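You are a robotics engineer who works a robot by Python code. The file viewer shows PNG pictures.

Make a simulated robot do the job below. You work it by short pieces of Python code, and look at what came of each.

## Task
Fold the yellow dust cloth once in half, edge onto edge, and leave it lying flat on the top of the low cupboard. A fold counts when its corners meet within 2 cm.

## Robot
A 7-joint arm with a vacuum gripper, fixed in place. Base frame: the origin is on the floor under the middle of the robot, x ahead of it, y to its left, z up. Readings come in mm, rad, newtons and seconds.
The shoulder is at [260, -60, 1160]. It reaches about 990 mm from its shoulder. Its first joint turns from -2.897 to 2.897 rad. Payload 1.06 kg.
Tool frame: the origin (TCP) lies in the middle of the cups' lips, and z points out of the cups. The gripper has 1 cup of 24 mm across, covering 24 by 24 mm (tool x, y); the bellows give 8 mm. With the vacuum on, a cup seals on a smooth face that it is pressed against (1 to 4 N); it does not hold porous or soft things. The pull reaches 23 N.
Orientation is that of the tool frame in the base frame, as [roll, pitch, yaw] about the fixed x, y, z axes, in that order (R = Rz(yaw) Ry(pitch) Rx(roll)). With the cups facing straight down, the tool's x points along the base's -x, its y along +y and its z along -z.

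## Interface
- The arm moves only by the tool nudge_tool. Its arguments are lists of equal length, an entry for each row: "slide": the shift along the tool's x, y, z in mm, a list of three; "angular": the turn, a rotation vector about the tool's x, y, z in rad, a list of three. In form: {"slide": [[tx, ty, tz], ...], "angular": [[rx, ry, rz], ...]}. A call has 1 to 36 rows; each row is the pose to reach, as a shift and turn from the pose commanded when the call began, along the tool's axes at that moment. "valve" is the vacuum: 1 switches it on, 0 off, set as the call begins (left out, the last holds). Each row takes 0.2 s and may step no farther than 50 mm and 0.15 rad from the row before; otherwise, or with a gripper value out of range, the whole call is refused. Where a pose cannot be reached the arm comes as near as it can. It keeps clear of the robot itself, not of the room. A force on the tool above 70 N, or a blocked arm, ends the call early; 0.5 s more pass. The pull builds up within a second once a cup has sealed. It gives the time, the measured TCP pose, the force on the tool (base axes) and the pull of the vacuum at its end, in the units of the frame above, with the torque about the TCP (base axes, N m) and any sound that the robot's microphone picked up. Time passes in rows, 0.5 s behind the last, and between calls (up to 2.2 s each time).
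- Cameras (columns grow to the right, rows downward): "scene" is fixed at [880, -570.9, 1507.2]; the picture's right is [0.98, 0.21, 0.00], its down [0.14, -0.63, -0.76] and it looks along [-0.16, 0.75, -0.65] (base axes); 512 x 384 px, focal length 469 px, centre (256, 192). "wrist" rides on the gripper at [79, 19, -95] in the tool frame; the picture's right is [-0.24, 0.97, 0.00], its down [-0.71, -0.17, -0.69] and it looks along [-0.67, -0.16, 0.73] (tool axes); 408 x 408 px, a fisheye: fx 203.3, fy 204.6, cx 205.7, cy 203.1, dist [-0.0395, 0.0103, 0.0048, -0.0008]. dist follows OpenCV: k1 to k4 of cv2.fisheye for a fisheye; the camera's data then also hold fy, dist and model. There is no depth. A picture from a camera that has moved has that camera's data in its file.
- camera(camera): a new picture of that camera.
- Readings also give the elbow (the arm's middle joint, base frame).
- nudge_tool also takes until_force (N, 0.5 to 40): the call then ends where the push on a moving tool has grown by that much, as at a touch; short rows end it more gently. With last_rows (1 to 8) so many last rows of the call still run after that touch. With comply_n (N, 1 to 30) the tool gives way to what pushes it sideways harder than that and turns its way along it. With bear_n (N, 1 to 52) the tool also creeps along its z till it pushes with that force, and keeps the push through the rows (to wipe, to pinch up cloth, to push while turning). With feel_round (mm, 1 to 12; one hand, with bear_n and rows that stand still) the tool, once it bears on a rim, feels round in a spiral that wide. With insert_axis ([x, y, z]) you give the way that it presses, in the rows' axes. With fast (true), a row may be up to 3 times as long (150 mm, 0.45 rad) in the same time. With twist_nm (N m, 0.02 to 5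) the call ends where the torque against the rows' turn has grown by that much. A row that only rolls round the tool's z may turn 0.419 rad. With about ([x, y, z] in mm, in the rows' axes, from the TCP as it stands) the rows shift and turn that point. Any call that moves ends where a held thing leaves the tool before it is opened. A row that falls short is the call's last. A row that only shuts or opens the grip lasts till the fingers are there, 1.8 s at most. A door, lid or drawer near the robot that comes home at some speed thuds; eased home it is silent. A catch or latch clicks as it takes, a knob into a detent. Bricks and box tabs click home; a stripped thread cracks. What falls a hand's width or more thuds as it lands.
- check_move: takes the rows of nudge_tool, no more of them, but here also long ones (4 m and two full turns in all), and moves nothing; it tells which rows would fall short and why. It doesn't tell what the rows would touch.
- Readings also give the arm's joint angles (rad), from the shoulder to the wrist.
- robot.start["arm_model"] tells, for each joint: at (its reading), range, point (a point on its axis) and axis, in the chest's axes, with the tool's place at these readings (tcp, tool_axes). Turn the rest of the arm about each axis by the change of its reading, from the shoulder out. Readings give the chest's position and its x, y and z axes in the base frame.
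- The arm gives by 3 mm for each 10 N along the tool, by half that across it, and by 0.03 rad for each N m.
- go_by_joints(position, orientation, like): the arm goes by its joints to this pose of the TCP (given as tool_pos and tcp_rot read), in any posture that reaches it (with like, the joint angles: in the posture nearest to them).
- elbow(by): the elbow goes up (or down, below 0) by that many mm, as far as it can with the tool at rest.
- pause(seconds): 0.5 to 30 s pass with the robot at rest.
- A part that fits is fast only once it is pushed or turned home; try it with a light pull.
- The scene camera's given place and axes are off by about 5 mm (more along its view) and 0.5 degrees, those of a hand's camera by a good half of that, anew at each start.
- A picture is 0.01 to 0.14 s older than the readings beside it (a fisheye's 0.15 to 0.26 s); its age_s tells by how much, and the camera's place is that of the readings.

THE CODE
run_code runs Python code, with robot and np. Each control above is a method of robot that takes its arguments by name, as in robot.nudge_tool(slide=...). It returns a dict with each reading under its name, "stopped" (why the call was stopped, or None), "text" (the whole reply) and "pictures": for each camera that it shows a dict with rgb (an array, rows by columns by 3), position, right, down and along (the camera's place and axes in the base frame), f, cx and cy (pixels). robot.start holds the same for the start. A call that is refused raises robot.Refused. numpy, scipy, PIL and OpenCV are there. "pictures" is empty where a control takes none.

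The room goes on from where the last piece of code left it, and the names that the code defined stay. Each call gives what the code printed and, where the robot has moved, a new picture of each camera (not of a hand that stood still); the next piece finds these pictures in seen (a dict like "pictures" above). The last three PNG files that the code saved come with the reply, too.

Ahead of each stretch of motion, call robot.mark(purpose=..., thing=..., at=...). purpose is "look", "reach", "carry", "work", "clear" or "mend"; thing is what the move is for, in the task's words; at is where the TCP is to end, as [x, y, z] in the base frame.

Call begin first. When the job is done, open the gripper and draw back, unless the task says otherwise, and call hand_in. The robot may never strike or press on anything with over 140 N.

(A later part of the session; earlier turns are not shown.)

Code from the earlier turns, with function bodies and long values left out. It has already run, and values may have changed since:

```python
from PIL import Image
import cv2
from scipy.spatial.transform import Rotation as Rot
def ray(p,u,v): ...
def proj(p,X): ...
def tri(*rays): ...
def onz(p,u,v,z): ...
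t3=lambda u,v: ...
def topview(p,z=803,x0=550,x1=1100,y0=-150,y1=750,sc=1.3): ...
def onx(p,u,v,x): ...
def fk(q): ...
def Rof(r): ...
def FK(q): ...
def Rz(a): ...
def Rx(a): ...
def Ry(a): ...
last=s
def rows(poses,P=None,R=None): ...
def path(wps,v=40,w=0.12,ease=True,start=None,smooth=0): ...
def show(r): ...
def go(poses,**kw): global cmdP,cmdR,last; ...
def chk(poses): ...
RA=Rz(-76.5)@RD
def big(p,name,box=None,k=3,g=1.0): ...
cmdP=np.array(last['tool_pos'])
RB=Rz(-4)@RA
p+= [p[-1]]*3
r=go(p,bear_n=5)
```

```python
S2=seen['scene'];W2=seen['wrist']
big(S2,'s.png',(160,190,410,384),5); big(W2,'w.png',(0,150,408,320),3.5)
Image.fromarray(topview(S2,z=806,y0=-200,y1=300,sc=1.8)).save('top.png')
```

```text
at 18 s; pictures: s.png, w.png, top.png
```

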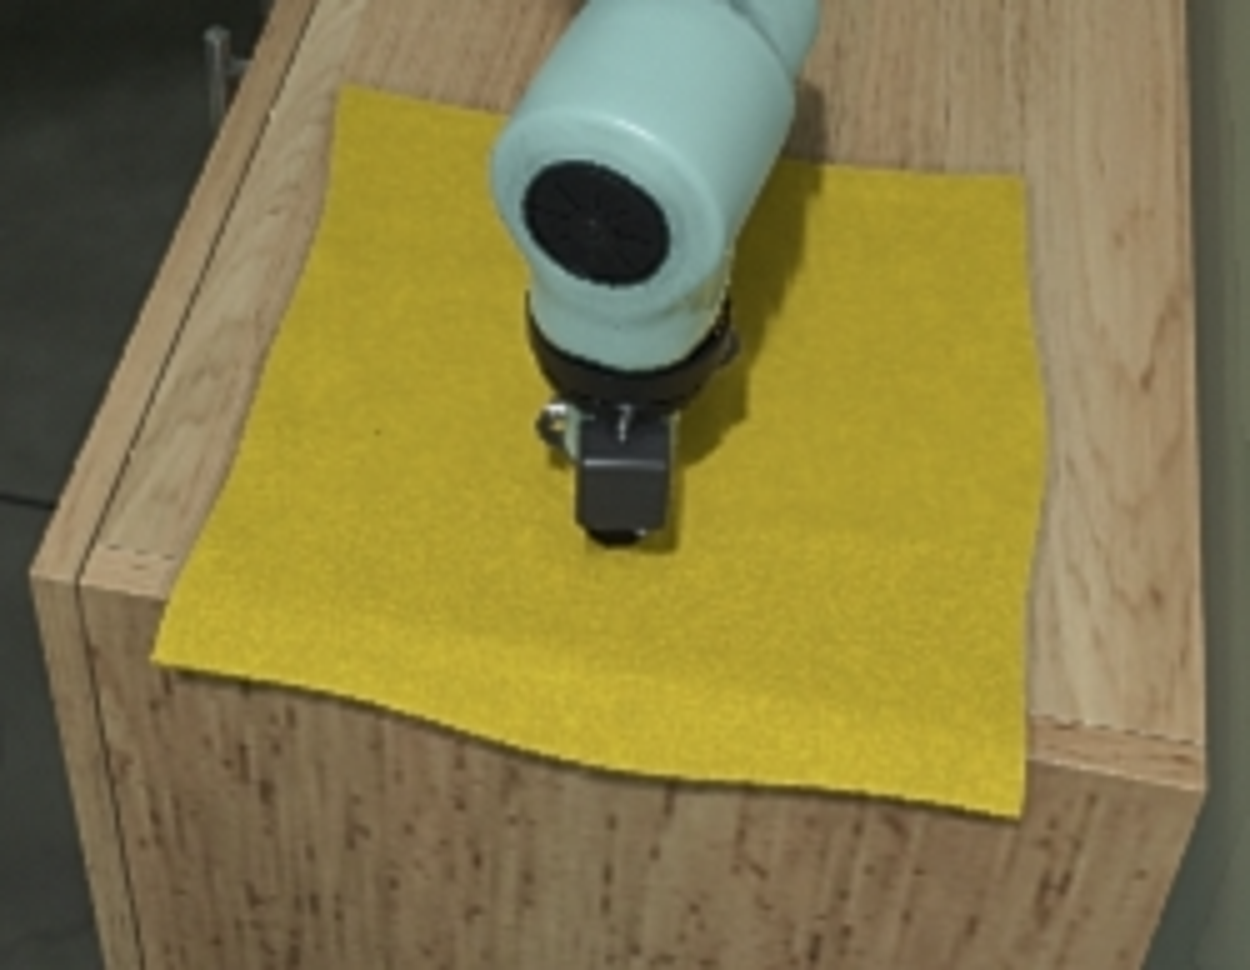

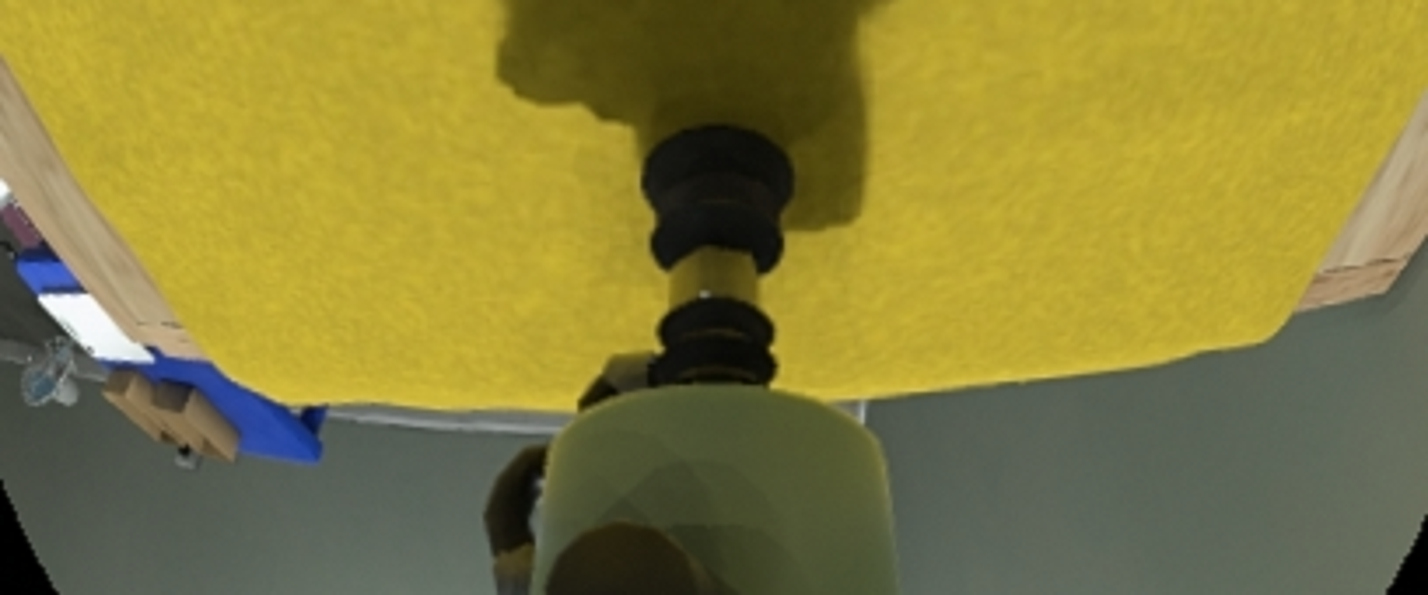

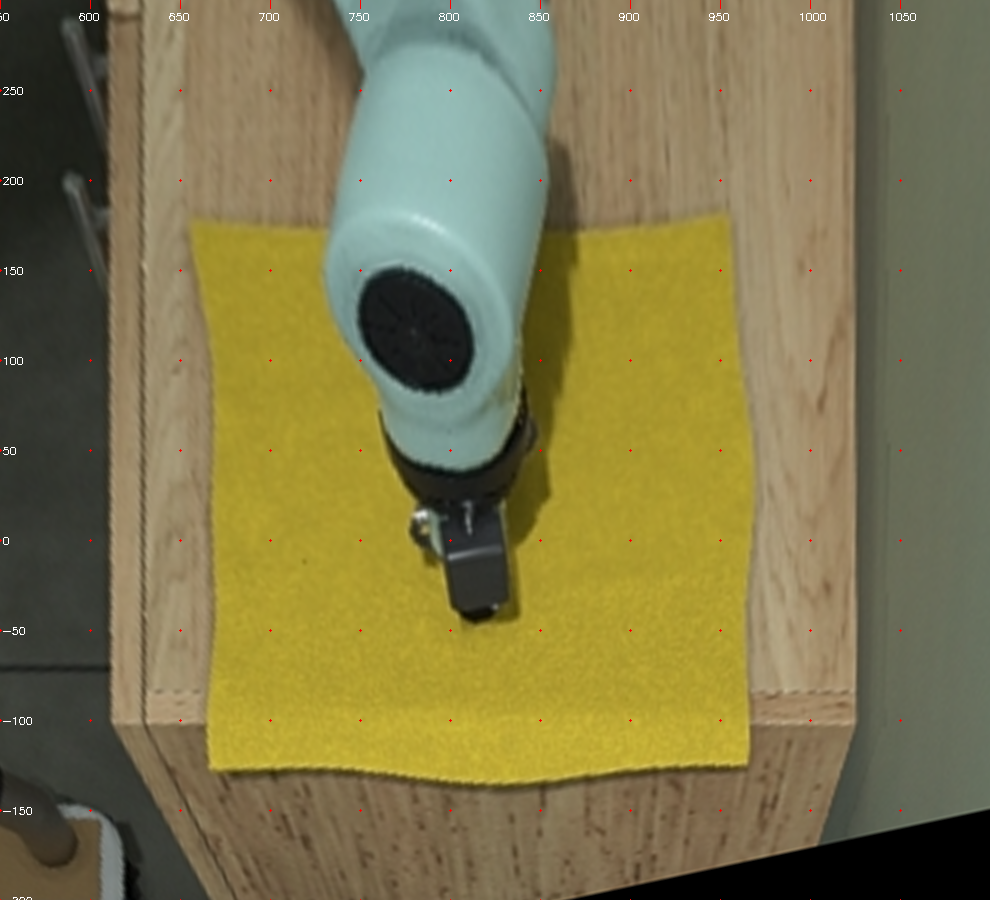

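```python
p=path([((816,-65,cmdP[2]),RB)],v=8); p+=[p[-1]]*2
print(len(p)); r=go(p,bear_n=4)
S3=robot.camera(camera='scene')['pictures']['scene'];W3=robot.camera(camera='wrist')['pictures']['wrist']
big(S3,'s.png',(160,190,410,384),5); big(W3,'w.png',(0,150,408,320),3.5)
Image.fromarray(topview(S3,z=806,y0=-200,y1=300,sc=1.8)).save('top.png')
```

```text
8
t 19.6 pos [814.7, -63.6, 796.7] zaxis [-0.    -0.002 -1.   ] F [0.4, 1.5, 4.9] T [-0.02, -0.01, -0.02] pull 0.0 stop None
  q [-0.267, 1.075, -0.213, 1.682, 0.463, 0.419, 1.145] elbow [631.4, 34.1, 1322.4]
at 20 s; pictures: scene, wrist, s.png, w.png, top.png
```

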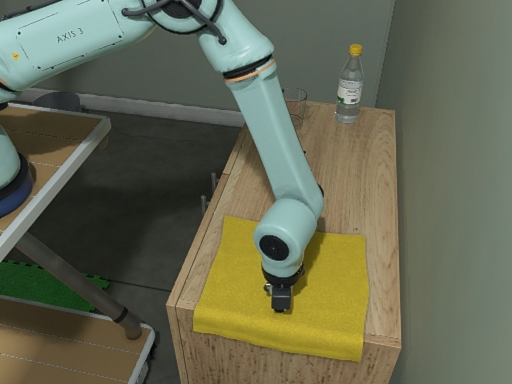

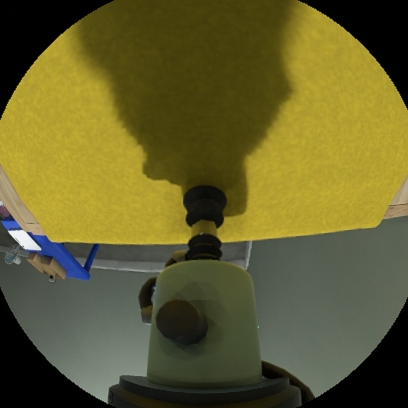

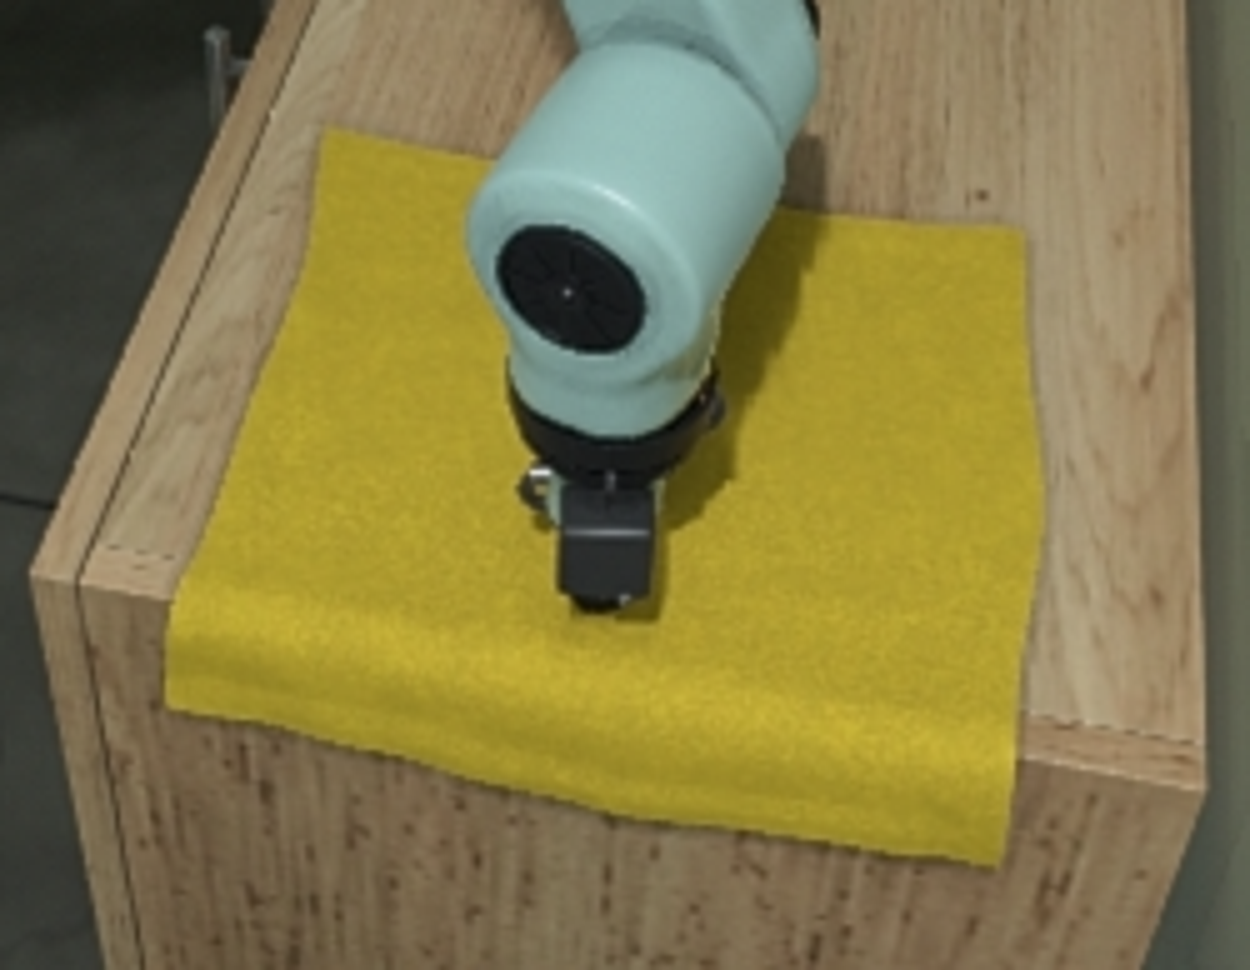

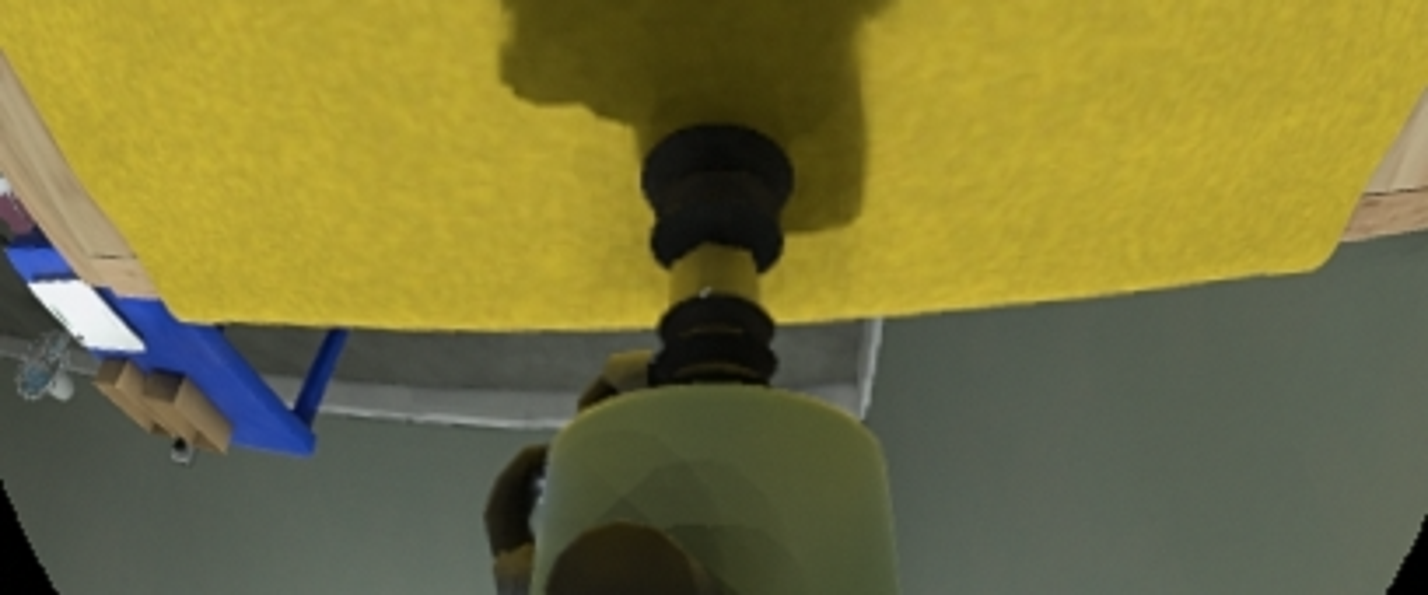

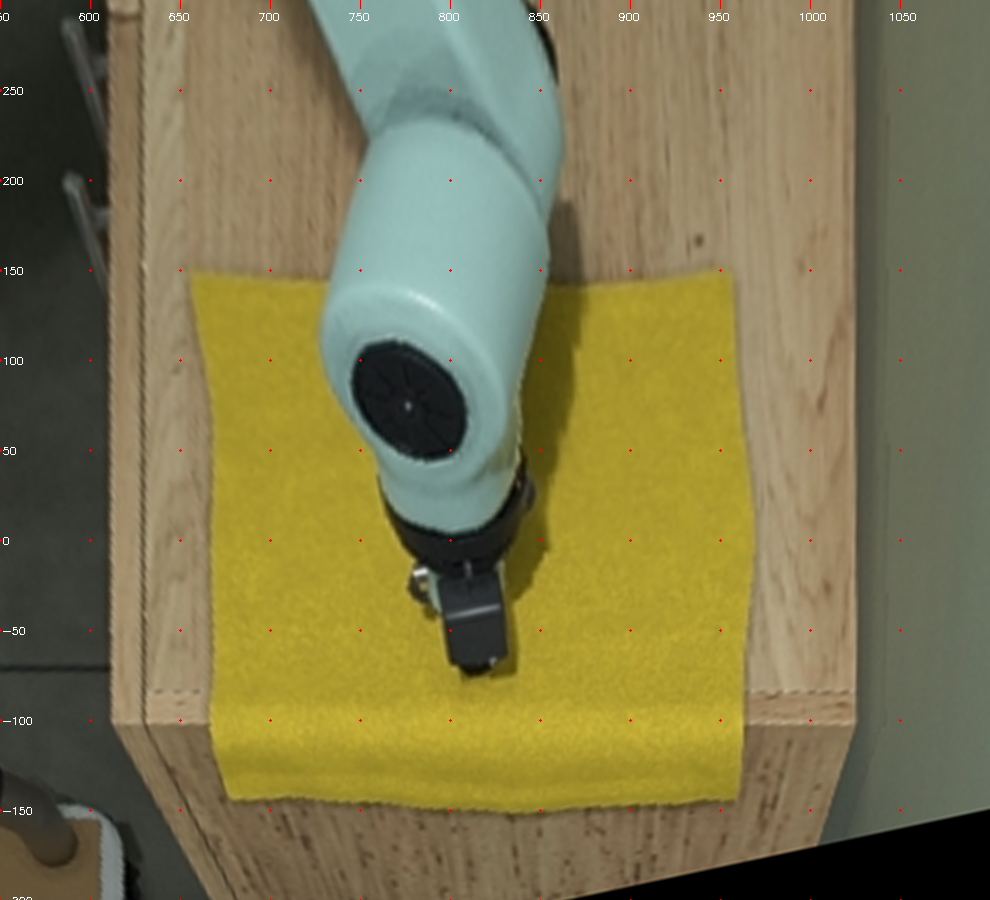

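```python
c5=lambda u,v:((u+.5)/5+160-.5,(v+.5)/5+190-.5)
print('30mm:',onx(S2,*c5(152,660),665.5).round(1),onx(S2,*c5(1021,817),966).round(1))
for x in (664,666,668): print('60mm:',onx(S3,*c5(168,707),x).round(1))
for x in (964,966,968): print('60mm:',onx(S3,*c5(999,866),x).round(1))
print('far',onz(S3,*c5(326,127),806).round(1),onz(S3,*c5(1025,228),806).round(1))
w35=lambda u,v:((u+.5)/3.5-.5,(v+.5)/3.5+150-.5)
for z in (800,802,804):
  print(z,'edge',onz(W3,*w35(1400,236),z).round(1),onz(W3,*w35(130,295),z).round(1), onz(S3,*c5(1205,790),z).round(1),onz(S3,*c5(80,582),z).round(1))
import time
```

```text
30mm: [ 665.5 -124.2  801.5] [ 966.  -122.1  802.1]
60mm: [ 664.  -113.9  756.8]
60mm: [ 666.  -118.1  763.8]
60mm: [ 668.  -122.4  770.7]
60mm: [ 964.  -118.1  763.9]
60mm: [ 966.  -107.3  746.2]
60mm: [968.  -96.6 728.5]
far [655.6 148.7 806. ] [956.7 150.4 806. ]
800 edge [1019.7 -104.   800. ] [ 631.3 -101.6  800. ] [1026.2  -97.7  800. ] [629.1 -97.2 800. ]
802 edge [1015.3 -101.3  802. ] [635.5 -99.  802. ] [1025.8  -99.   802. ] [629.8 -98.6 802. ]
804 edge [1011.   -98.7  804. ] [639.7 -96.4 804. ] [1025.3 -100.3  804. ] [630.6 -99.9 804. ]
at 20 s; pictures: none, as the robot has not moved
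```

```python
Rt=Rof(last);Pt=np.array(last['tool_pos'])
for z,rr in [(0,0),(-10,0),(-20,0),(-30,0),(-40,0),(-50,0),(-60,0),(-50,20),(-55,20),(-60,20),(-95,20),(-100,20),(-100,32)]:
    print(z,rr,proj(W3,Pt+Rt@np.array([rr*.972,rr*.234,z])).round(0))
src='''
import numpy as np, scipy.sparse as sp, cv2
from scipy.spatial import cKDTree
from scipy.spatial.transform import Rotation as Rot, Slerp
G=9810.; ZT=802.; YE=-99.
def nrm(a): return np.sqrt(np.einsum('ij,ij->i',a,a))
def dot(a,b): return np.einsum('ij,ij->i',a,b)
def cross(a,b): return np.stack([a[:,1]*b[:,2]-a[:,2]*b[:,1],a[:,2]*b[:,0]-a[:,0]*b[:,2],a[:,0]*b[:,1]-a[:,1]*b[:,0]],1)
CYL=[(12,0,-6),(8.5,-4,-56),(20,-54,-99),(36,-97,-150),(46,-150,-245)]
class Sim:
    def __init__(s,n=21,c=20.,mut=.35,muc=.5,mur=.9,shear=.15,over=55.,x0=665.,L=300.,cyl=CYL):
        s.n=n;h=s.h=L/(n-1);s.mut,s.muc,s.mur=mut,muc,mur;s.cyl=cyl
        I=np.arange(n*n).reshape(n,n);s.I=I
        u,v=np.meshgrid(np.arange(n)*h,np.arange(n)*h);s.uv=np.c_[u.ravel(),v.ravel()]
        y=YE-over+s.uv[:,1];s.X=np.c_[x0+s.uv[:,0],y,np.full(n*n,ZT+2)];s.V=np.zeros_like(s.X)
        w=np.ones(n);w[[0,-1]]=.6;s.m=np.outer(w,w).ravel()[:,None]
        def op(cols,co):
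            cols=[x.ravel() for x in cols];k=len(cols[0])
            return sp.csr_matrix((np.repeat(co,k),(np.tile(np.arange(k),len(co)),np.concatenate(cols))),shape=(k,n*n))
        Ds=[op([I[:,1:],I[:,:-1]],[1,-1.]),op([I[1:],I[:-1]],[1,-1.]),op([I[1:,1:],I[:-1,:-1]],[1,-1.]),op([I[1:,:-1],I[:-1,1:]],[1,-1.])]
        s.D=sp.vstack(Ds).tocsr();s.DT=s.D.T.tocsr();s.l0=nrm(s.D@s.X)
        k=8e5;s.k=np.concatenate([np.full(d.shape[0],k*(1 if i<2 else shear)) for i,d in enumerate(Ds)])
        A=op([I[:,2:],I[:,1:-1],I[:,:-2]],[1,-2,1.]);B=op([I[2:],I[1:-1],I[:-2]],[1,-2,1.])
        q=[I[:-1,:-1],I[:-1,1:],I[1:,1:],I[1:,:-1]];C=op(q,[1,-1,1,-1.])
        s.K=((A.T@A+B.T@B+2*C.T@C)*G*c**3/h**4).tocsr()
        s.Q=np.stack([x.ravel() for x in q],1);s.Cq=op(q,[.25]*4);s.quv=s.Cq@s.uv
        s.S=sp.vstack([sp.eye(n*n),op([I[:,1:],I[:,:-1]],[.5,.5]),op([I[1:],I[:-1]],[.5,.5]),s.Cq]).tocsr();s.ST=s.S.T.tocsr()
        M=s.S.shape[0];s.at=np.zeros((M,3));s.ar=np.zeros((M,3));s.ac=np.zeros((n*n,3))
        s.dt=5e-4;s.P=np.array([815,-300,700.]);s.R=np.diag([-1.,1,-1]);s.it=0;s.air=2.5
    def fric(s,a,idx,nv,fn,vr,mu,k):
        d=a[idx]+vr*s.dt;d-=nv*dot(d,nv)[:,None]
        vt=vr-nv*dot(vr,nv)[:,None]
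        d*=np.minimum(1,mu*fn/(k*nrm(d)+1e-9))[:,None];a[:]=0;a[idx]=d
        f=-k*(d+2e-4*vt);f*=np.minimum(1,mu*fn/(nrm(f)+1e-9))[:,None]
        return f+nv*fn[:,None]
    def step(s,P,R):
        X,V,dt=s.X,s.V,s.dt
        e=s.D@(X+1e-4*V);l=nrm(e);F=-(s.DT@(e*(s.k*(1-s.l0/l))[:,None]))-s.K@(X+.004*V)-s.air*s.m*V
        F[:,2]-=G*s.m[:,0]
        Y=s.S@X;W=s.S@V;FS=np.zeros_like(Y);kc=1e5
        a=YE-Y[:,1];b=Y[:,2]-ZT;idx=np.nonzero((a<2)&(b<2))[0]
        if len(idx):
            a=a[idx];b=b[idx];ap=np.maximum(a,0);bp=np.maximum(b,0);o=np.hypot(ap,bp);ins=o==0
            d=np.where(ins,np.maximum(a,b),o);nv=np.zeros((len(idx),3));nv[:,1]=-np.where(ins,a>b,ap/(o+1e-12));nv[:,2]=np.where(ins,a<=b,bp/(o+1e-12))
            w=W[idx];fn=np.maximum(kc*(2-d-8e-4*dot(w,nv)),0)*(d<2)
            FS[idx]+=s.fric(s.at,idx,nv,fn,w,s.mut,kc)
        T=(Y-P)@R;r=np.hypot(T[:,0],T[:,1])+1e-9
        idx=np.nonzero((T[:,2]<2.5)&(r<np.where(T[:,2]>-50,15,np.where(T[:,2]>-94,23,49))))[0]
        if len(idx):
            t=T[idx];r=r[idx];best=np.full(len(idx),1e9);nr=np.zeros(len(idx));nz=nr.copy()
            for rad,z1,z0 in s.cyl:
                a=r-rad;zc=t[:,2]-(z0+z1)/2;b=np.abs(zc)-(z1-z0)/2;ap=np.maximum(a,0);bp=np.maximum(b,0);o=np.hypot(ap,bp);ins=o==0
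                d=np.where(ins,np.maximum(a,b),o);u=d<best;best=np.where(u,d,best)
                nr=np.where(u,np.where(ins,a>b,ap/(o+1e-12)),nr);nz=np.where(u,np.sign(zc)*np.where(ins,a<=b,bp/(o+1e-12)),nz)
            nv=np.c_[nr*t[:,0]/r,nr*t[:,1]/r,nz]@R.T
            w=W[idx]-(Y[idx]-(t@s.R.T+s.P))/dt
            fn=np.maximum(2*kc*(2-best-5e-4*dot(w,nv)),0)*(best<2)
            FS[idx]+=s.fric(s.ar,idx,nv,fn,w,s.mur,2*kc)
        F+=s.ST@FS
        if s.it%8==0:
            C=s.Cq@X;d,j=cKDTree(C).query(X,k=7,distance_upper_bound=s.h*.95);ok=np.isfinite(d);j=np.where(ok,j,0)
            ok&=np.linalg.norm(s.quv[j]-s.uv[:,None],axis=2)>1.7*s.h
            s.ci=np.nonzero(ok.any(1))[0];s.cj=j[s.ci,ok[s.ci].argmax(1)]
        if len(s.ci):
            i=s.ci;q=s.Q[s.cj];x=X[q];c=x.mean(1);nv=cross(x[:,2]-x[:,0],x[:,3]-x[:,1]);nv/=nrm(nv)[:,None]
            dd=X[i]-c;d=dot(dd,nv);nv*=np.sign(d)[:,None];d=np.abs(d);w=V[i]-V[q].mean(1)
            fn=np.maximum(2*kc*(4-d-8e-4*dot(w,nv)),0)*(d<4)
            f=s.fric(s.ac,i,nv,fn,w,s.muc,2*kc);F[i]+=f;np.add.at(F,q.ravel(),np.repeat(-f/4,4,0))
        V+=dt*F/s.m;X+=dt*V;s.P,s.R=P,R;s.it+=1
    def move(s,P,R=None,T=.5):
        R=s.R if R is None else R;k=max(int(T/s.dt),1);t=np.arange(1,k+1)/k
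        Rs=Slerp([0,1],Rot.from_matrix([s.R,R]))(t).as_matrix();Ps=s.P+t[:,None]*(np.array(P,float)-s.P)
        for p,r in zip(Ps,Rs): s.step(p,r)
    def put(s,P,R): s.P=np.array(P,float);s.R=R
    def wait(s,T): s.move(s.P,s.R,T)
    def corners(s):
        I=s.I;return (s.X[[I[0,0],I[0,-1]]]-s.X[[I[-1,0],I[-1,-1]]]).round(0)
    def draw(s,view='top',size=260,label=''):
        if view=='top': A=np.array([[1,0,0],[0,-1,0],[0,0,1.]])
        elif view=='side': A=np.array([[0,1,0],[0,0,-1],[1,0,0.]])
        else:
            f=np.array([.62,.45,.64]) if view=='a' else np.array([.5,-.6,.62]);f/=np.linalg.norm(f);r=np.cross([0,0,1],f);r/=np.linalg.norm(r);A=np.array([r,np.cross(r,f),f])
        c0=np.array([815,10,820.]);sc=size/420;pr=lambda X:(X-c0)@A.T
        px=lambda Z:np.round((Z[...,:2]*sc+size/2)*8).astype(np.int32)
        im=np.full((size,size,3),235,np.uint8)
        cv2.polylines(im,[px(pr(np.array([[611,300,ZT],[611,YE,ZT],[1025,YE,ZT],[1025,300,ZT]])))],False,(120,80,40),1,cv2.LINE_AA,3)
        Z=pr(s.X)[s.Q];x=s.X[s.Q];nv=cross(x[:,2]-x[:,0],x[:,3]-x[:,1]);nv/=nrm(nv)[:,None];fa=nv@A[2]
        items=[(Z[i,:,2].mean(),0,i) for i in range(len(Z))]
        for rad,z1,z0 in s.cyl[:4]:
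            for z in np.arange(z1,z0,-5): items.append((pr(s.P+s.R[:,2]*z)[2],1,(rad,z)))
        an=np.linspace(0,6.28,16)
        for _,k,i in sorted(items,key=lambda t:t[0]):
            if k==0:
                col=np.array((240,210,30) if fa[i]>0 else (240,120,40))*(.55+.45*abs(nv[i]@[.2,-.3,.93]))
                cv2.fillConvexPoly(im,px(Z[i]),col.tolist(),8,3);cv2.polylines(im,[px(Z[i])],True,(col*.8).tolist(),1,8,3)
            else:
                p=px(pr(s.P+np.c_[i[0]*np.cos(an),i[0]*np.sin(an),an*0+i[1]]@s.R.T));cv2.polylines(im,[p],True,(60,90,110),1,8,3)
        cv2.putText(im,label,(3,12),0,.4,(0,0,0),1);return im
'''
open('mycloth.py','w').write(src)
import importlib,sys,copy
sys.path.insert(0,'.')
import mycloth; importlib.reload(mycloth)
for c in (17,20,23):
    t=time.time();m=mycloth.Sim(c=c);m.air=15;m.wait(.8);print(c,m.X[10].round(1),m.X[-10].round(1),time.time()-t)
```

```text
0 0 [[205. 193.]]
-10 0 [[205. 204.]]
-20 0 [[205. 217.]]
-30 0 [[204. 231.]]
-40 0 [[204. 248.]]
-50 0 [[204. 266.]]
-60 0 [[204. 286.]]
-50 20 [[204. 240.]]
-55 20 [[204. 251.]]
-60 20 [[204. 263.]]
-95 20 [[203. 368.]]
-100 20 [[203. 384.]]
-100 32 [[202. 388.]]
17 [ 815.  -112.2  748.9] [830.  145.1 804. ] 1.269160270690918
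20 [ 815.  -115.6  749.6] [830.  145.2 804. ] 1.2166070938110352
23 [ 815.  -119.5  751. ] [830.  145.3 804. ] 1.2302520275115967
at 20 s; pictures: none, as the robot has not moved
```

```python
mycloth.CYL[:]=[(12,0,-6),(8.5,-4,-61),(20,-60,-99),(36,-99,-150),(46,-150,-245)]
def sheet(ims,name,cols=6):
    while len(ims)%cols: ims=ims+[np.full_like(ims[0],255)]
    Image.fromarray(np.vstack([np.hstack(ims[i:i+cols]) for i in range(0,len(ims),cols)])).save(name)
def newsim(**kw):
    m=mycloth.Sim(**kw);m.air=15;m.wait(.6);m.air=2.5;return m
def runs(m,wps,v=120,views=('a','side','top')):
    ims={k:[] for k in views}
    for i,w in enumerate(wps):
        P=np.array(w[:3],float);R=Rz(w[4] if len(w)>4 else 0)@Rx(w[3])@RA
        if i==0 and getattr(m,'fresh',True): m.put(P,R);m.fresh=False;continue
        m.move(P,R,max(np.linalg.norm(P-m.P)/v,Rot.from_matrix(m.R.T@R).magnitude()/1.2,.05))
        if i==len(wps)-1: m.wait(.4)
        for k in views: ims[k].append(m.draw(k,label=str(w)))
    return ims
t=time.time()
m=newsim(c=21,over=65)
ims=runs(m,[(815,-104,715,90),(815,-104,830,90),(815,-60,875,85),(815,0,890,75),(815,60,875,65),(815,110,850,45),(815,170,835,10)])
sheet(ims['a']+ims['side']+ims['top'],'sim.png');print(m.corners(),time.time()-t)
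```

```text
[[-0. 29.  0.]
 [ 0. 29.  0.]] 10.458627462387085
at 20 s; pictures: sim.png
```

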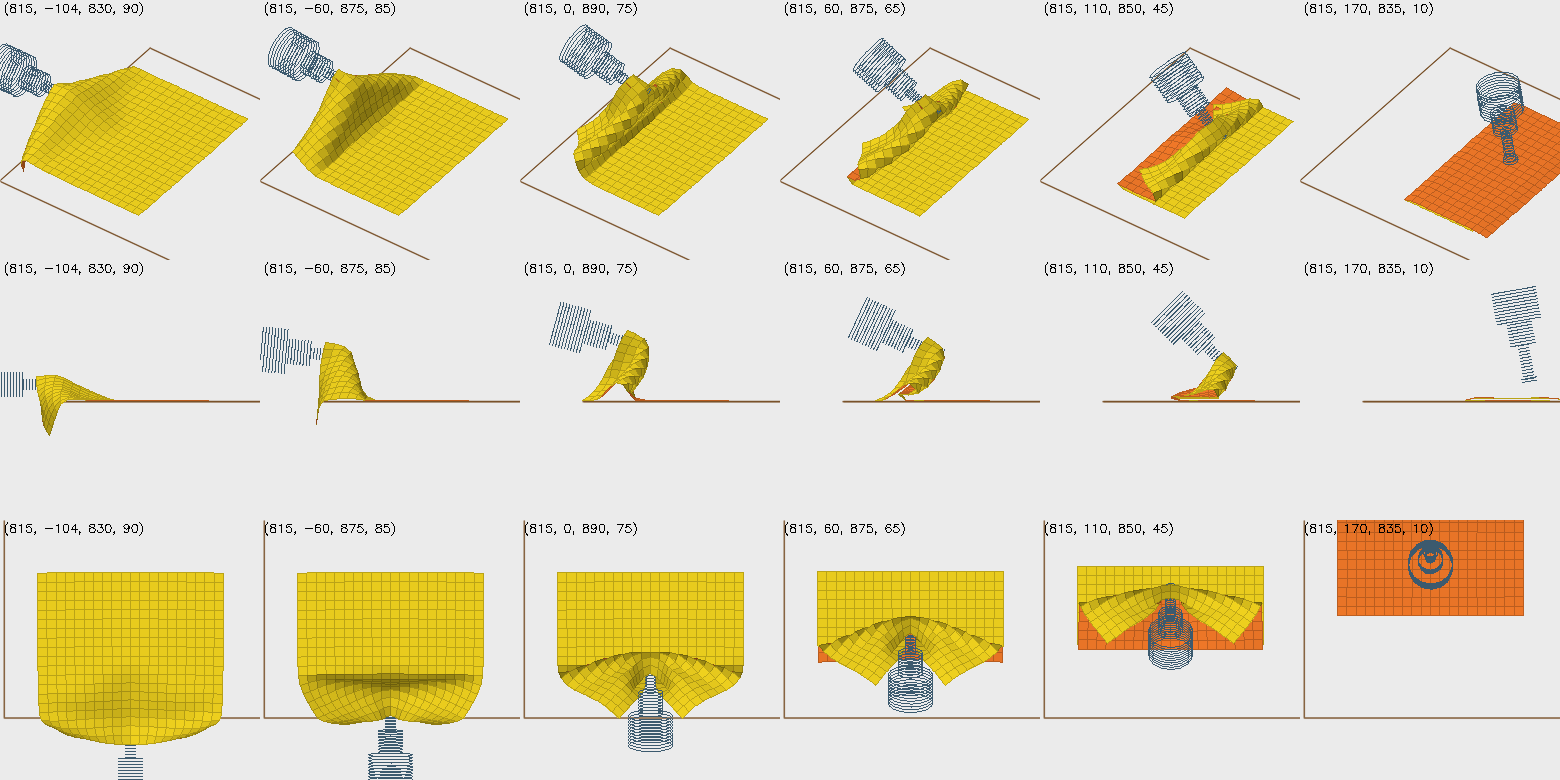

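```python
t=time.time();allims=[]
W=[(815,-104,715,90),(815,-104,830,90),(815,-60,875,85),(815,0,890,75),(815,50,875,60),(815,85,850,35),(815,150,835,0)]
for kw in [dict(c=21),dict(c=21,mur=.4),dict(c=21,mut=.25,muc=.8,mur=1.2),dict(c=17,shear=.03),dict(c=21,n=15,shear=1.),dict(c=23,mut=.5,muc=.3)]:
    m=newsim(over=65,**kw);ims=runs(m,W,views=('a','top'))
    allims+=ims['a'][2:5]+ims['top'][3:];print(kw,m.corners().tolist(),m.X[-10].round())
sheet(allims,'sim.png');print(time.time()-t)
```

```text
{'c': 21} [[-0.0, 29.0, 0.0], [-0.0, 29.0, 0.0]] [830. 175. 804.]
{'c': 21, 'mur': 0.4} [[-0.0, 29.0, 0.0], [0.0, 29.0, -0.0]] [829. 174. 804.]
{'c': 21, 'mut': 0.25, 'muc': 0.8, 'mur': 1.2} [[-0.0, -1.0, 4.0], [0.0, -1.0, 4.0]] [830. 215. 804.]
{'c': 17, 'shear': 0.03} [[83.0, -132.0, 28.0], [-126.0, -151.0, -0.0]] [830. 143. 804.]
{'c': 21, 'n': 15, 'shear': 1.0} [[1.0, 42.0, 0.0], [1.0, 42.0, 0.0]] [773. 173. 804.]
{'c': 23, 'mut': 0.5, 'muc': 0.3} [[-0.0, 59.0, 0.0], [-0.0, 59.0, 0.0]] [830. 141. 804.]
61.983713150024414
at 20 s; pictures: sim.png
```

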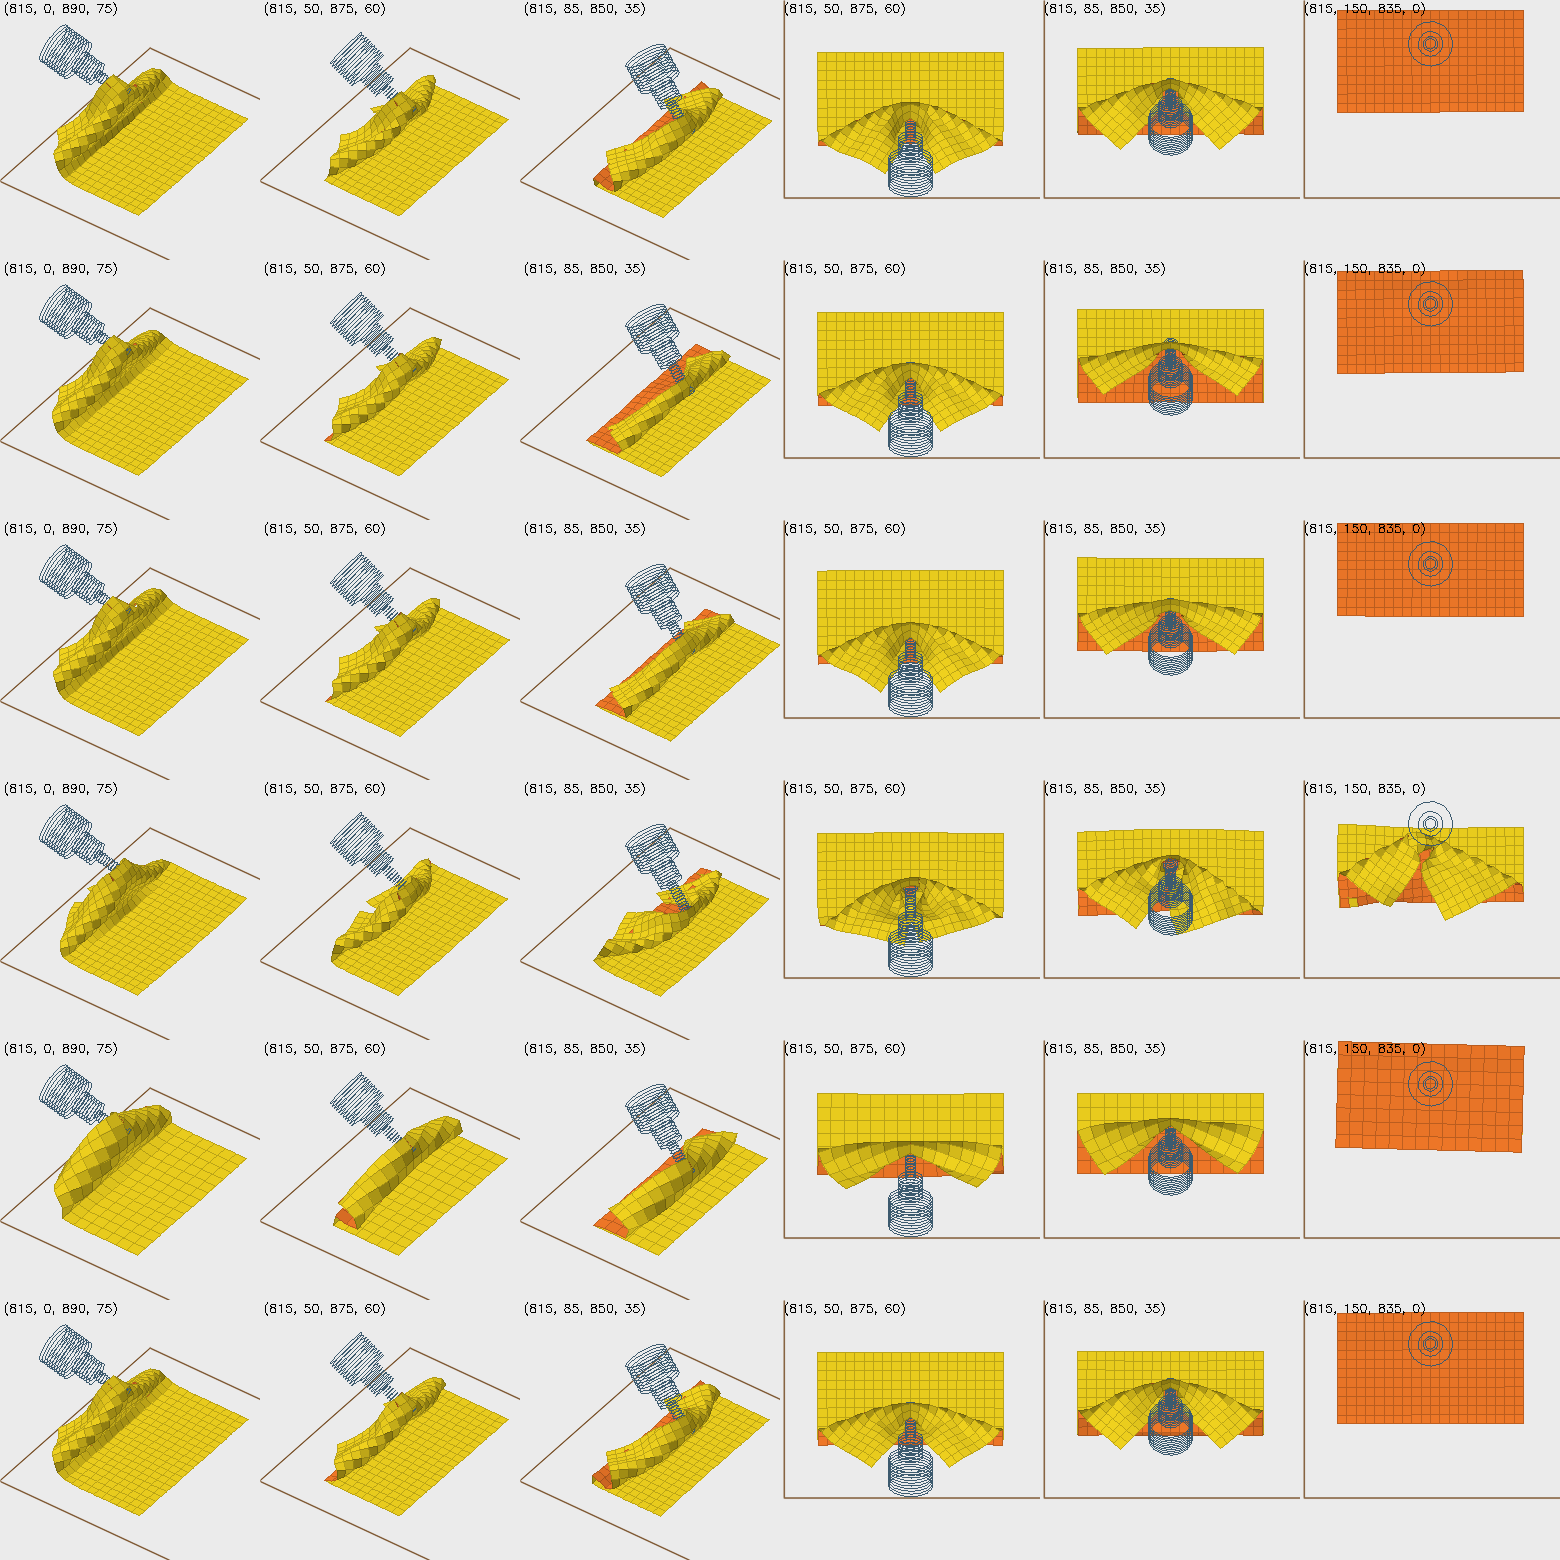

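```python
def plan(H):
    return [(815,-104,725,90),(815,-104,825,90),(815,-60,H-12,85),(815,0,H,75),(815,45,H-10,60),(815,80,845,40),(815,150,835,10)]
def job(a):
    over,H,kw=a
    m=newsim(over=over,**kw);ims=runs(m,plan(H),v=150,views=('top',))
    return m.corners()[:,:2].tolist(),float(m.X[-8,1].round()),ims['top'][2:]
import multiprocessing as mp
def pmap(f,jobs):
    ctx=mp.get_context('fork');q=ctx.Queue()
    def w(k):
        for i in range(k,len(jobs),2): q.put((i,f(jobs[i])))
    ps=[ctx.Process(target=w,args=(k,)) for k in range(2)]
    [p.start() for p in ps];out=dict(q.get(timeout=200) for _ in jobs);[p.join() for p in ps]
    return [out[i] for i in range(len(jobs))]
jobs=[(o,H,kw) for o in (54,68) for H in (860,878) for kw in (dict(c=21,mut=.3),dict(c=21,mut=.5,mur=.5),dict(c=21,n=15,shear=1.,mut=.4))]
t=time.time();res=pmap(job,jobs)
for j,r in zip(jobs,res): print(j,r[:2])
sheet([im for r in res for im in r[2]],'sim.png',8);print(time.time()-t)
```

```text
(54, 860, {'c': 21, 'mut': 0.3}) ([[-1.0, -1.0], [-0.0, -0.0]], 213.0)
(54, 860, {'c': 21, 'mut': 0.5, 'mur': 0.5}) ([[3.0, 59.0], [-2.0, 58.0]], 154.0)
(54, 860, {'c': 21, 'n': 15, 'shear': 1.0, 'mut': 0.4}) ([[-0.0, -0.0], [0.0, -0.0]], 197.0)
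(54, 878, {'c': 21, 'mut': 0.3}) ([[0.0, 29.0], [1.0, 29.0]], 188.0)
(54, 878, {'c': 21, 'mut': 0.5, 'mur': 0.5}) ([[2.0, 30.0], [2.0, 29.0]], 153.0)
(54, 878, {'c': 21, 'n': 15, 'shear': 1.0, 'mut': 0.4}) ([[-0.0, -129.0], [0.0, -129.0]], 148.0)
(68, 860, {'c': 21, 'mut': 0.3}) ([[-0.0, -1.0], [-0.0, -0.0]], 134.0)
(68, 860, {'c': 21, 'mut': 0.5, 'mur': 0.5}) ([[1.0, 30.0], [1.0, 29.0]], 137.0)
(68, 860, {'c': 21, 'n': 15, 'shear': 1.0, 'mut': 0.4}) ([[11.0, 1.0], [9.0, -29.0]], 183.0)
(68, 878, {'c': 21, 'mut': 0.3}) ([[0.0, -61.0], [-31.0, -123.0]], 133.0)
(68, 878, {'c': 21, 'mut': 0.5, 'mur': 0.5}) ([[1.0, 60.0], [1.0, 59.0]], 139.0)
(68, 878, {'c': 21, 'n': 15, 'shear': 1.0, 'mut': 0.4}) ([[-2.0, -32.0], [-6.0, -23.0]], 187.0)
53.75640630722046
at 20 s; pictures: none, as the robot has not moved
```

View /workdir/runs/start0/sim.png

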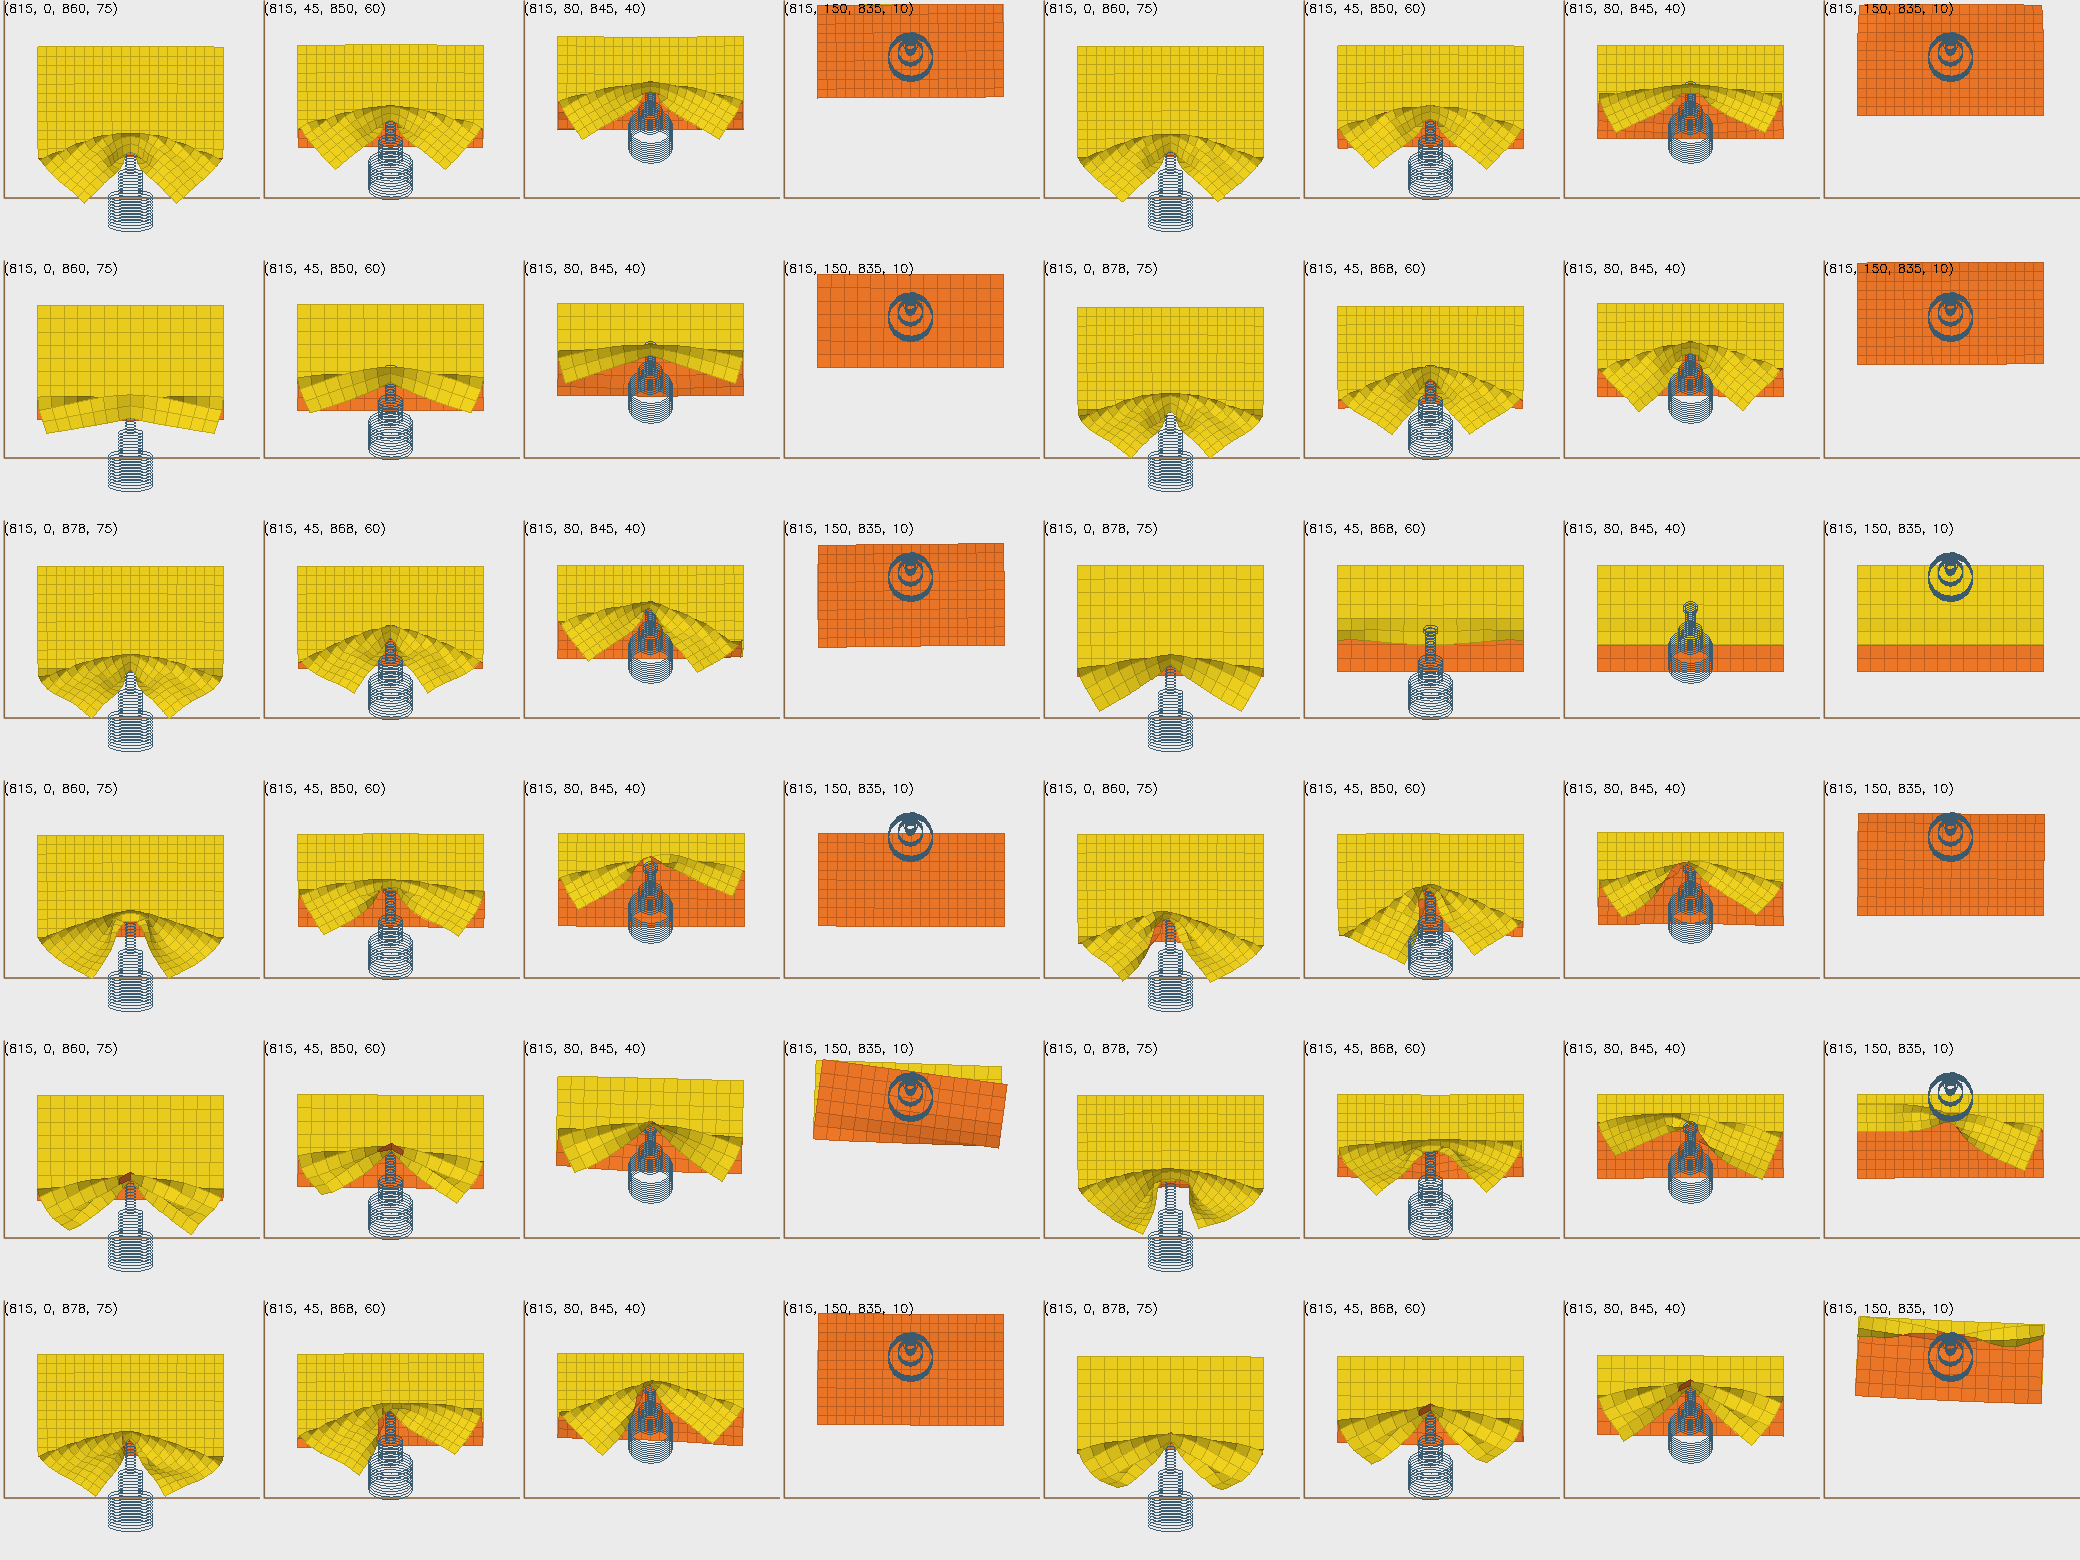

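```python
for mu in (.1,.15,.2):
    m=mycloth.Sim(c=21,over=54,mut=mu);m.air=15;m.wait(.6);m.air=2.5;m.wait(1);print(mu,m.X[-8].round())
def job2(a):
    W,kw=a
    m=newsim(over=54,**kw);out=[]
    for i,w in enumerate(W):
        P=np.array([815,w[0],w[1]],float);R=Rx(w[2])@RA
        if i==0: m.put(P,R);continue
        m.move(P,R,np.linalg.norm(P-m.P)/80)
        im=np.full((260,260,3),235,np.uint8);f=lambda X:np.round(np.c_[(X[:,1]+200)*1.6,(880-X[:,2])*1.6]).astype(np.int32)
        cv2.polylines(im,[f(np.array([[0,0,802],[0,-99,802],[0,-99,700]]))],False,(120,80,40),1)
        cv2.polylines(im,[f(m.X[m.I[:,m.n//2]])],False,(200,0,0),2);cv2.polylines(im,[f(m.X[m.I[:,0]])],False,(0,150,0),1)
        for rad,z1,z0 in m.cyl[:3]:
            ey=np.cross(R[:,2],[1,0,0]);cv2.polylines(im,[f(np.array([P+R[:,2]*z+ey*q for z,q in [(z1,rad),(z0,rad),(z0,-rad),(z1,-rad)]]))],True,(0,0,200),1)
        out.append(im)
    return out
A=[(-106,725,90),(-106,755,90),(-106,775,90),(-106,795,90),(-106,812,90),(-104,825,90),(-70,845,85)]
B=[(-106,725,90),(-108,748,90),(-118,766,90),(-122,785,90),(-116,805,90),(-104,822,90),(-70,845,85)]
res=pmap(job2,[(W,kw) for kw in (dict(c=21,mur=1.5),dict(c=21,n=15,shear=1.,mur=1.5)) for W in (A,B)])
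sheet([im for r in res for im in r],'sim.png',6)
r=robot.pause(seconds=0.5);show(r)
```

```text
0.1 [860. 142. 804.]
0.15 [860. 143. 804.]
0.2 [860. 144. 804.]
t 20.8 pos [814.7, -63.6, 796.7] zaxis [-0.002 -0.002 -1.   ] F [0.0, 1.2, 4.2] T [-0.03, 0.03, 0.01] pull 0.1 stop None
  q [-0.267, 1.075, -0.213, 1.682, 0.463, 0.419, 1.145] elbow [631.4, 34.1, 1322.4]
at 21 s; pictures: scene, wrist, sim.png
```

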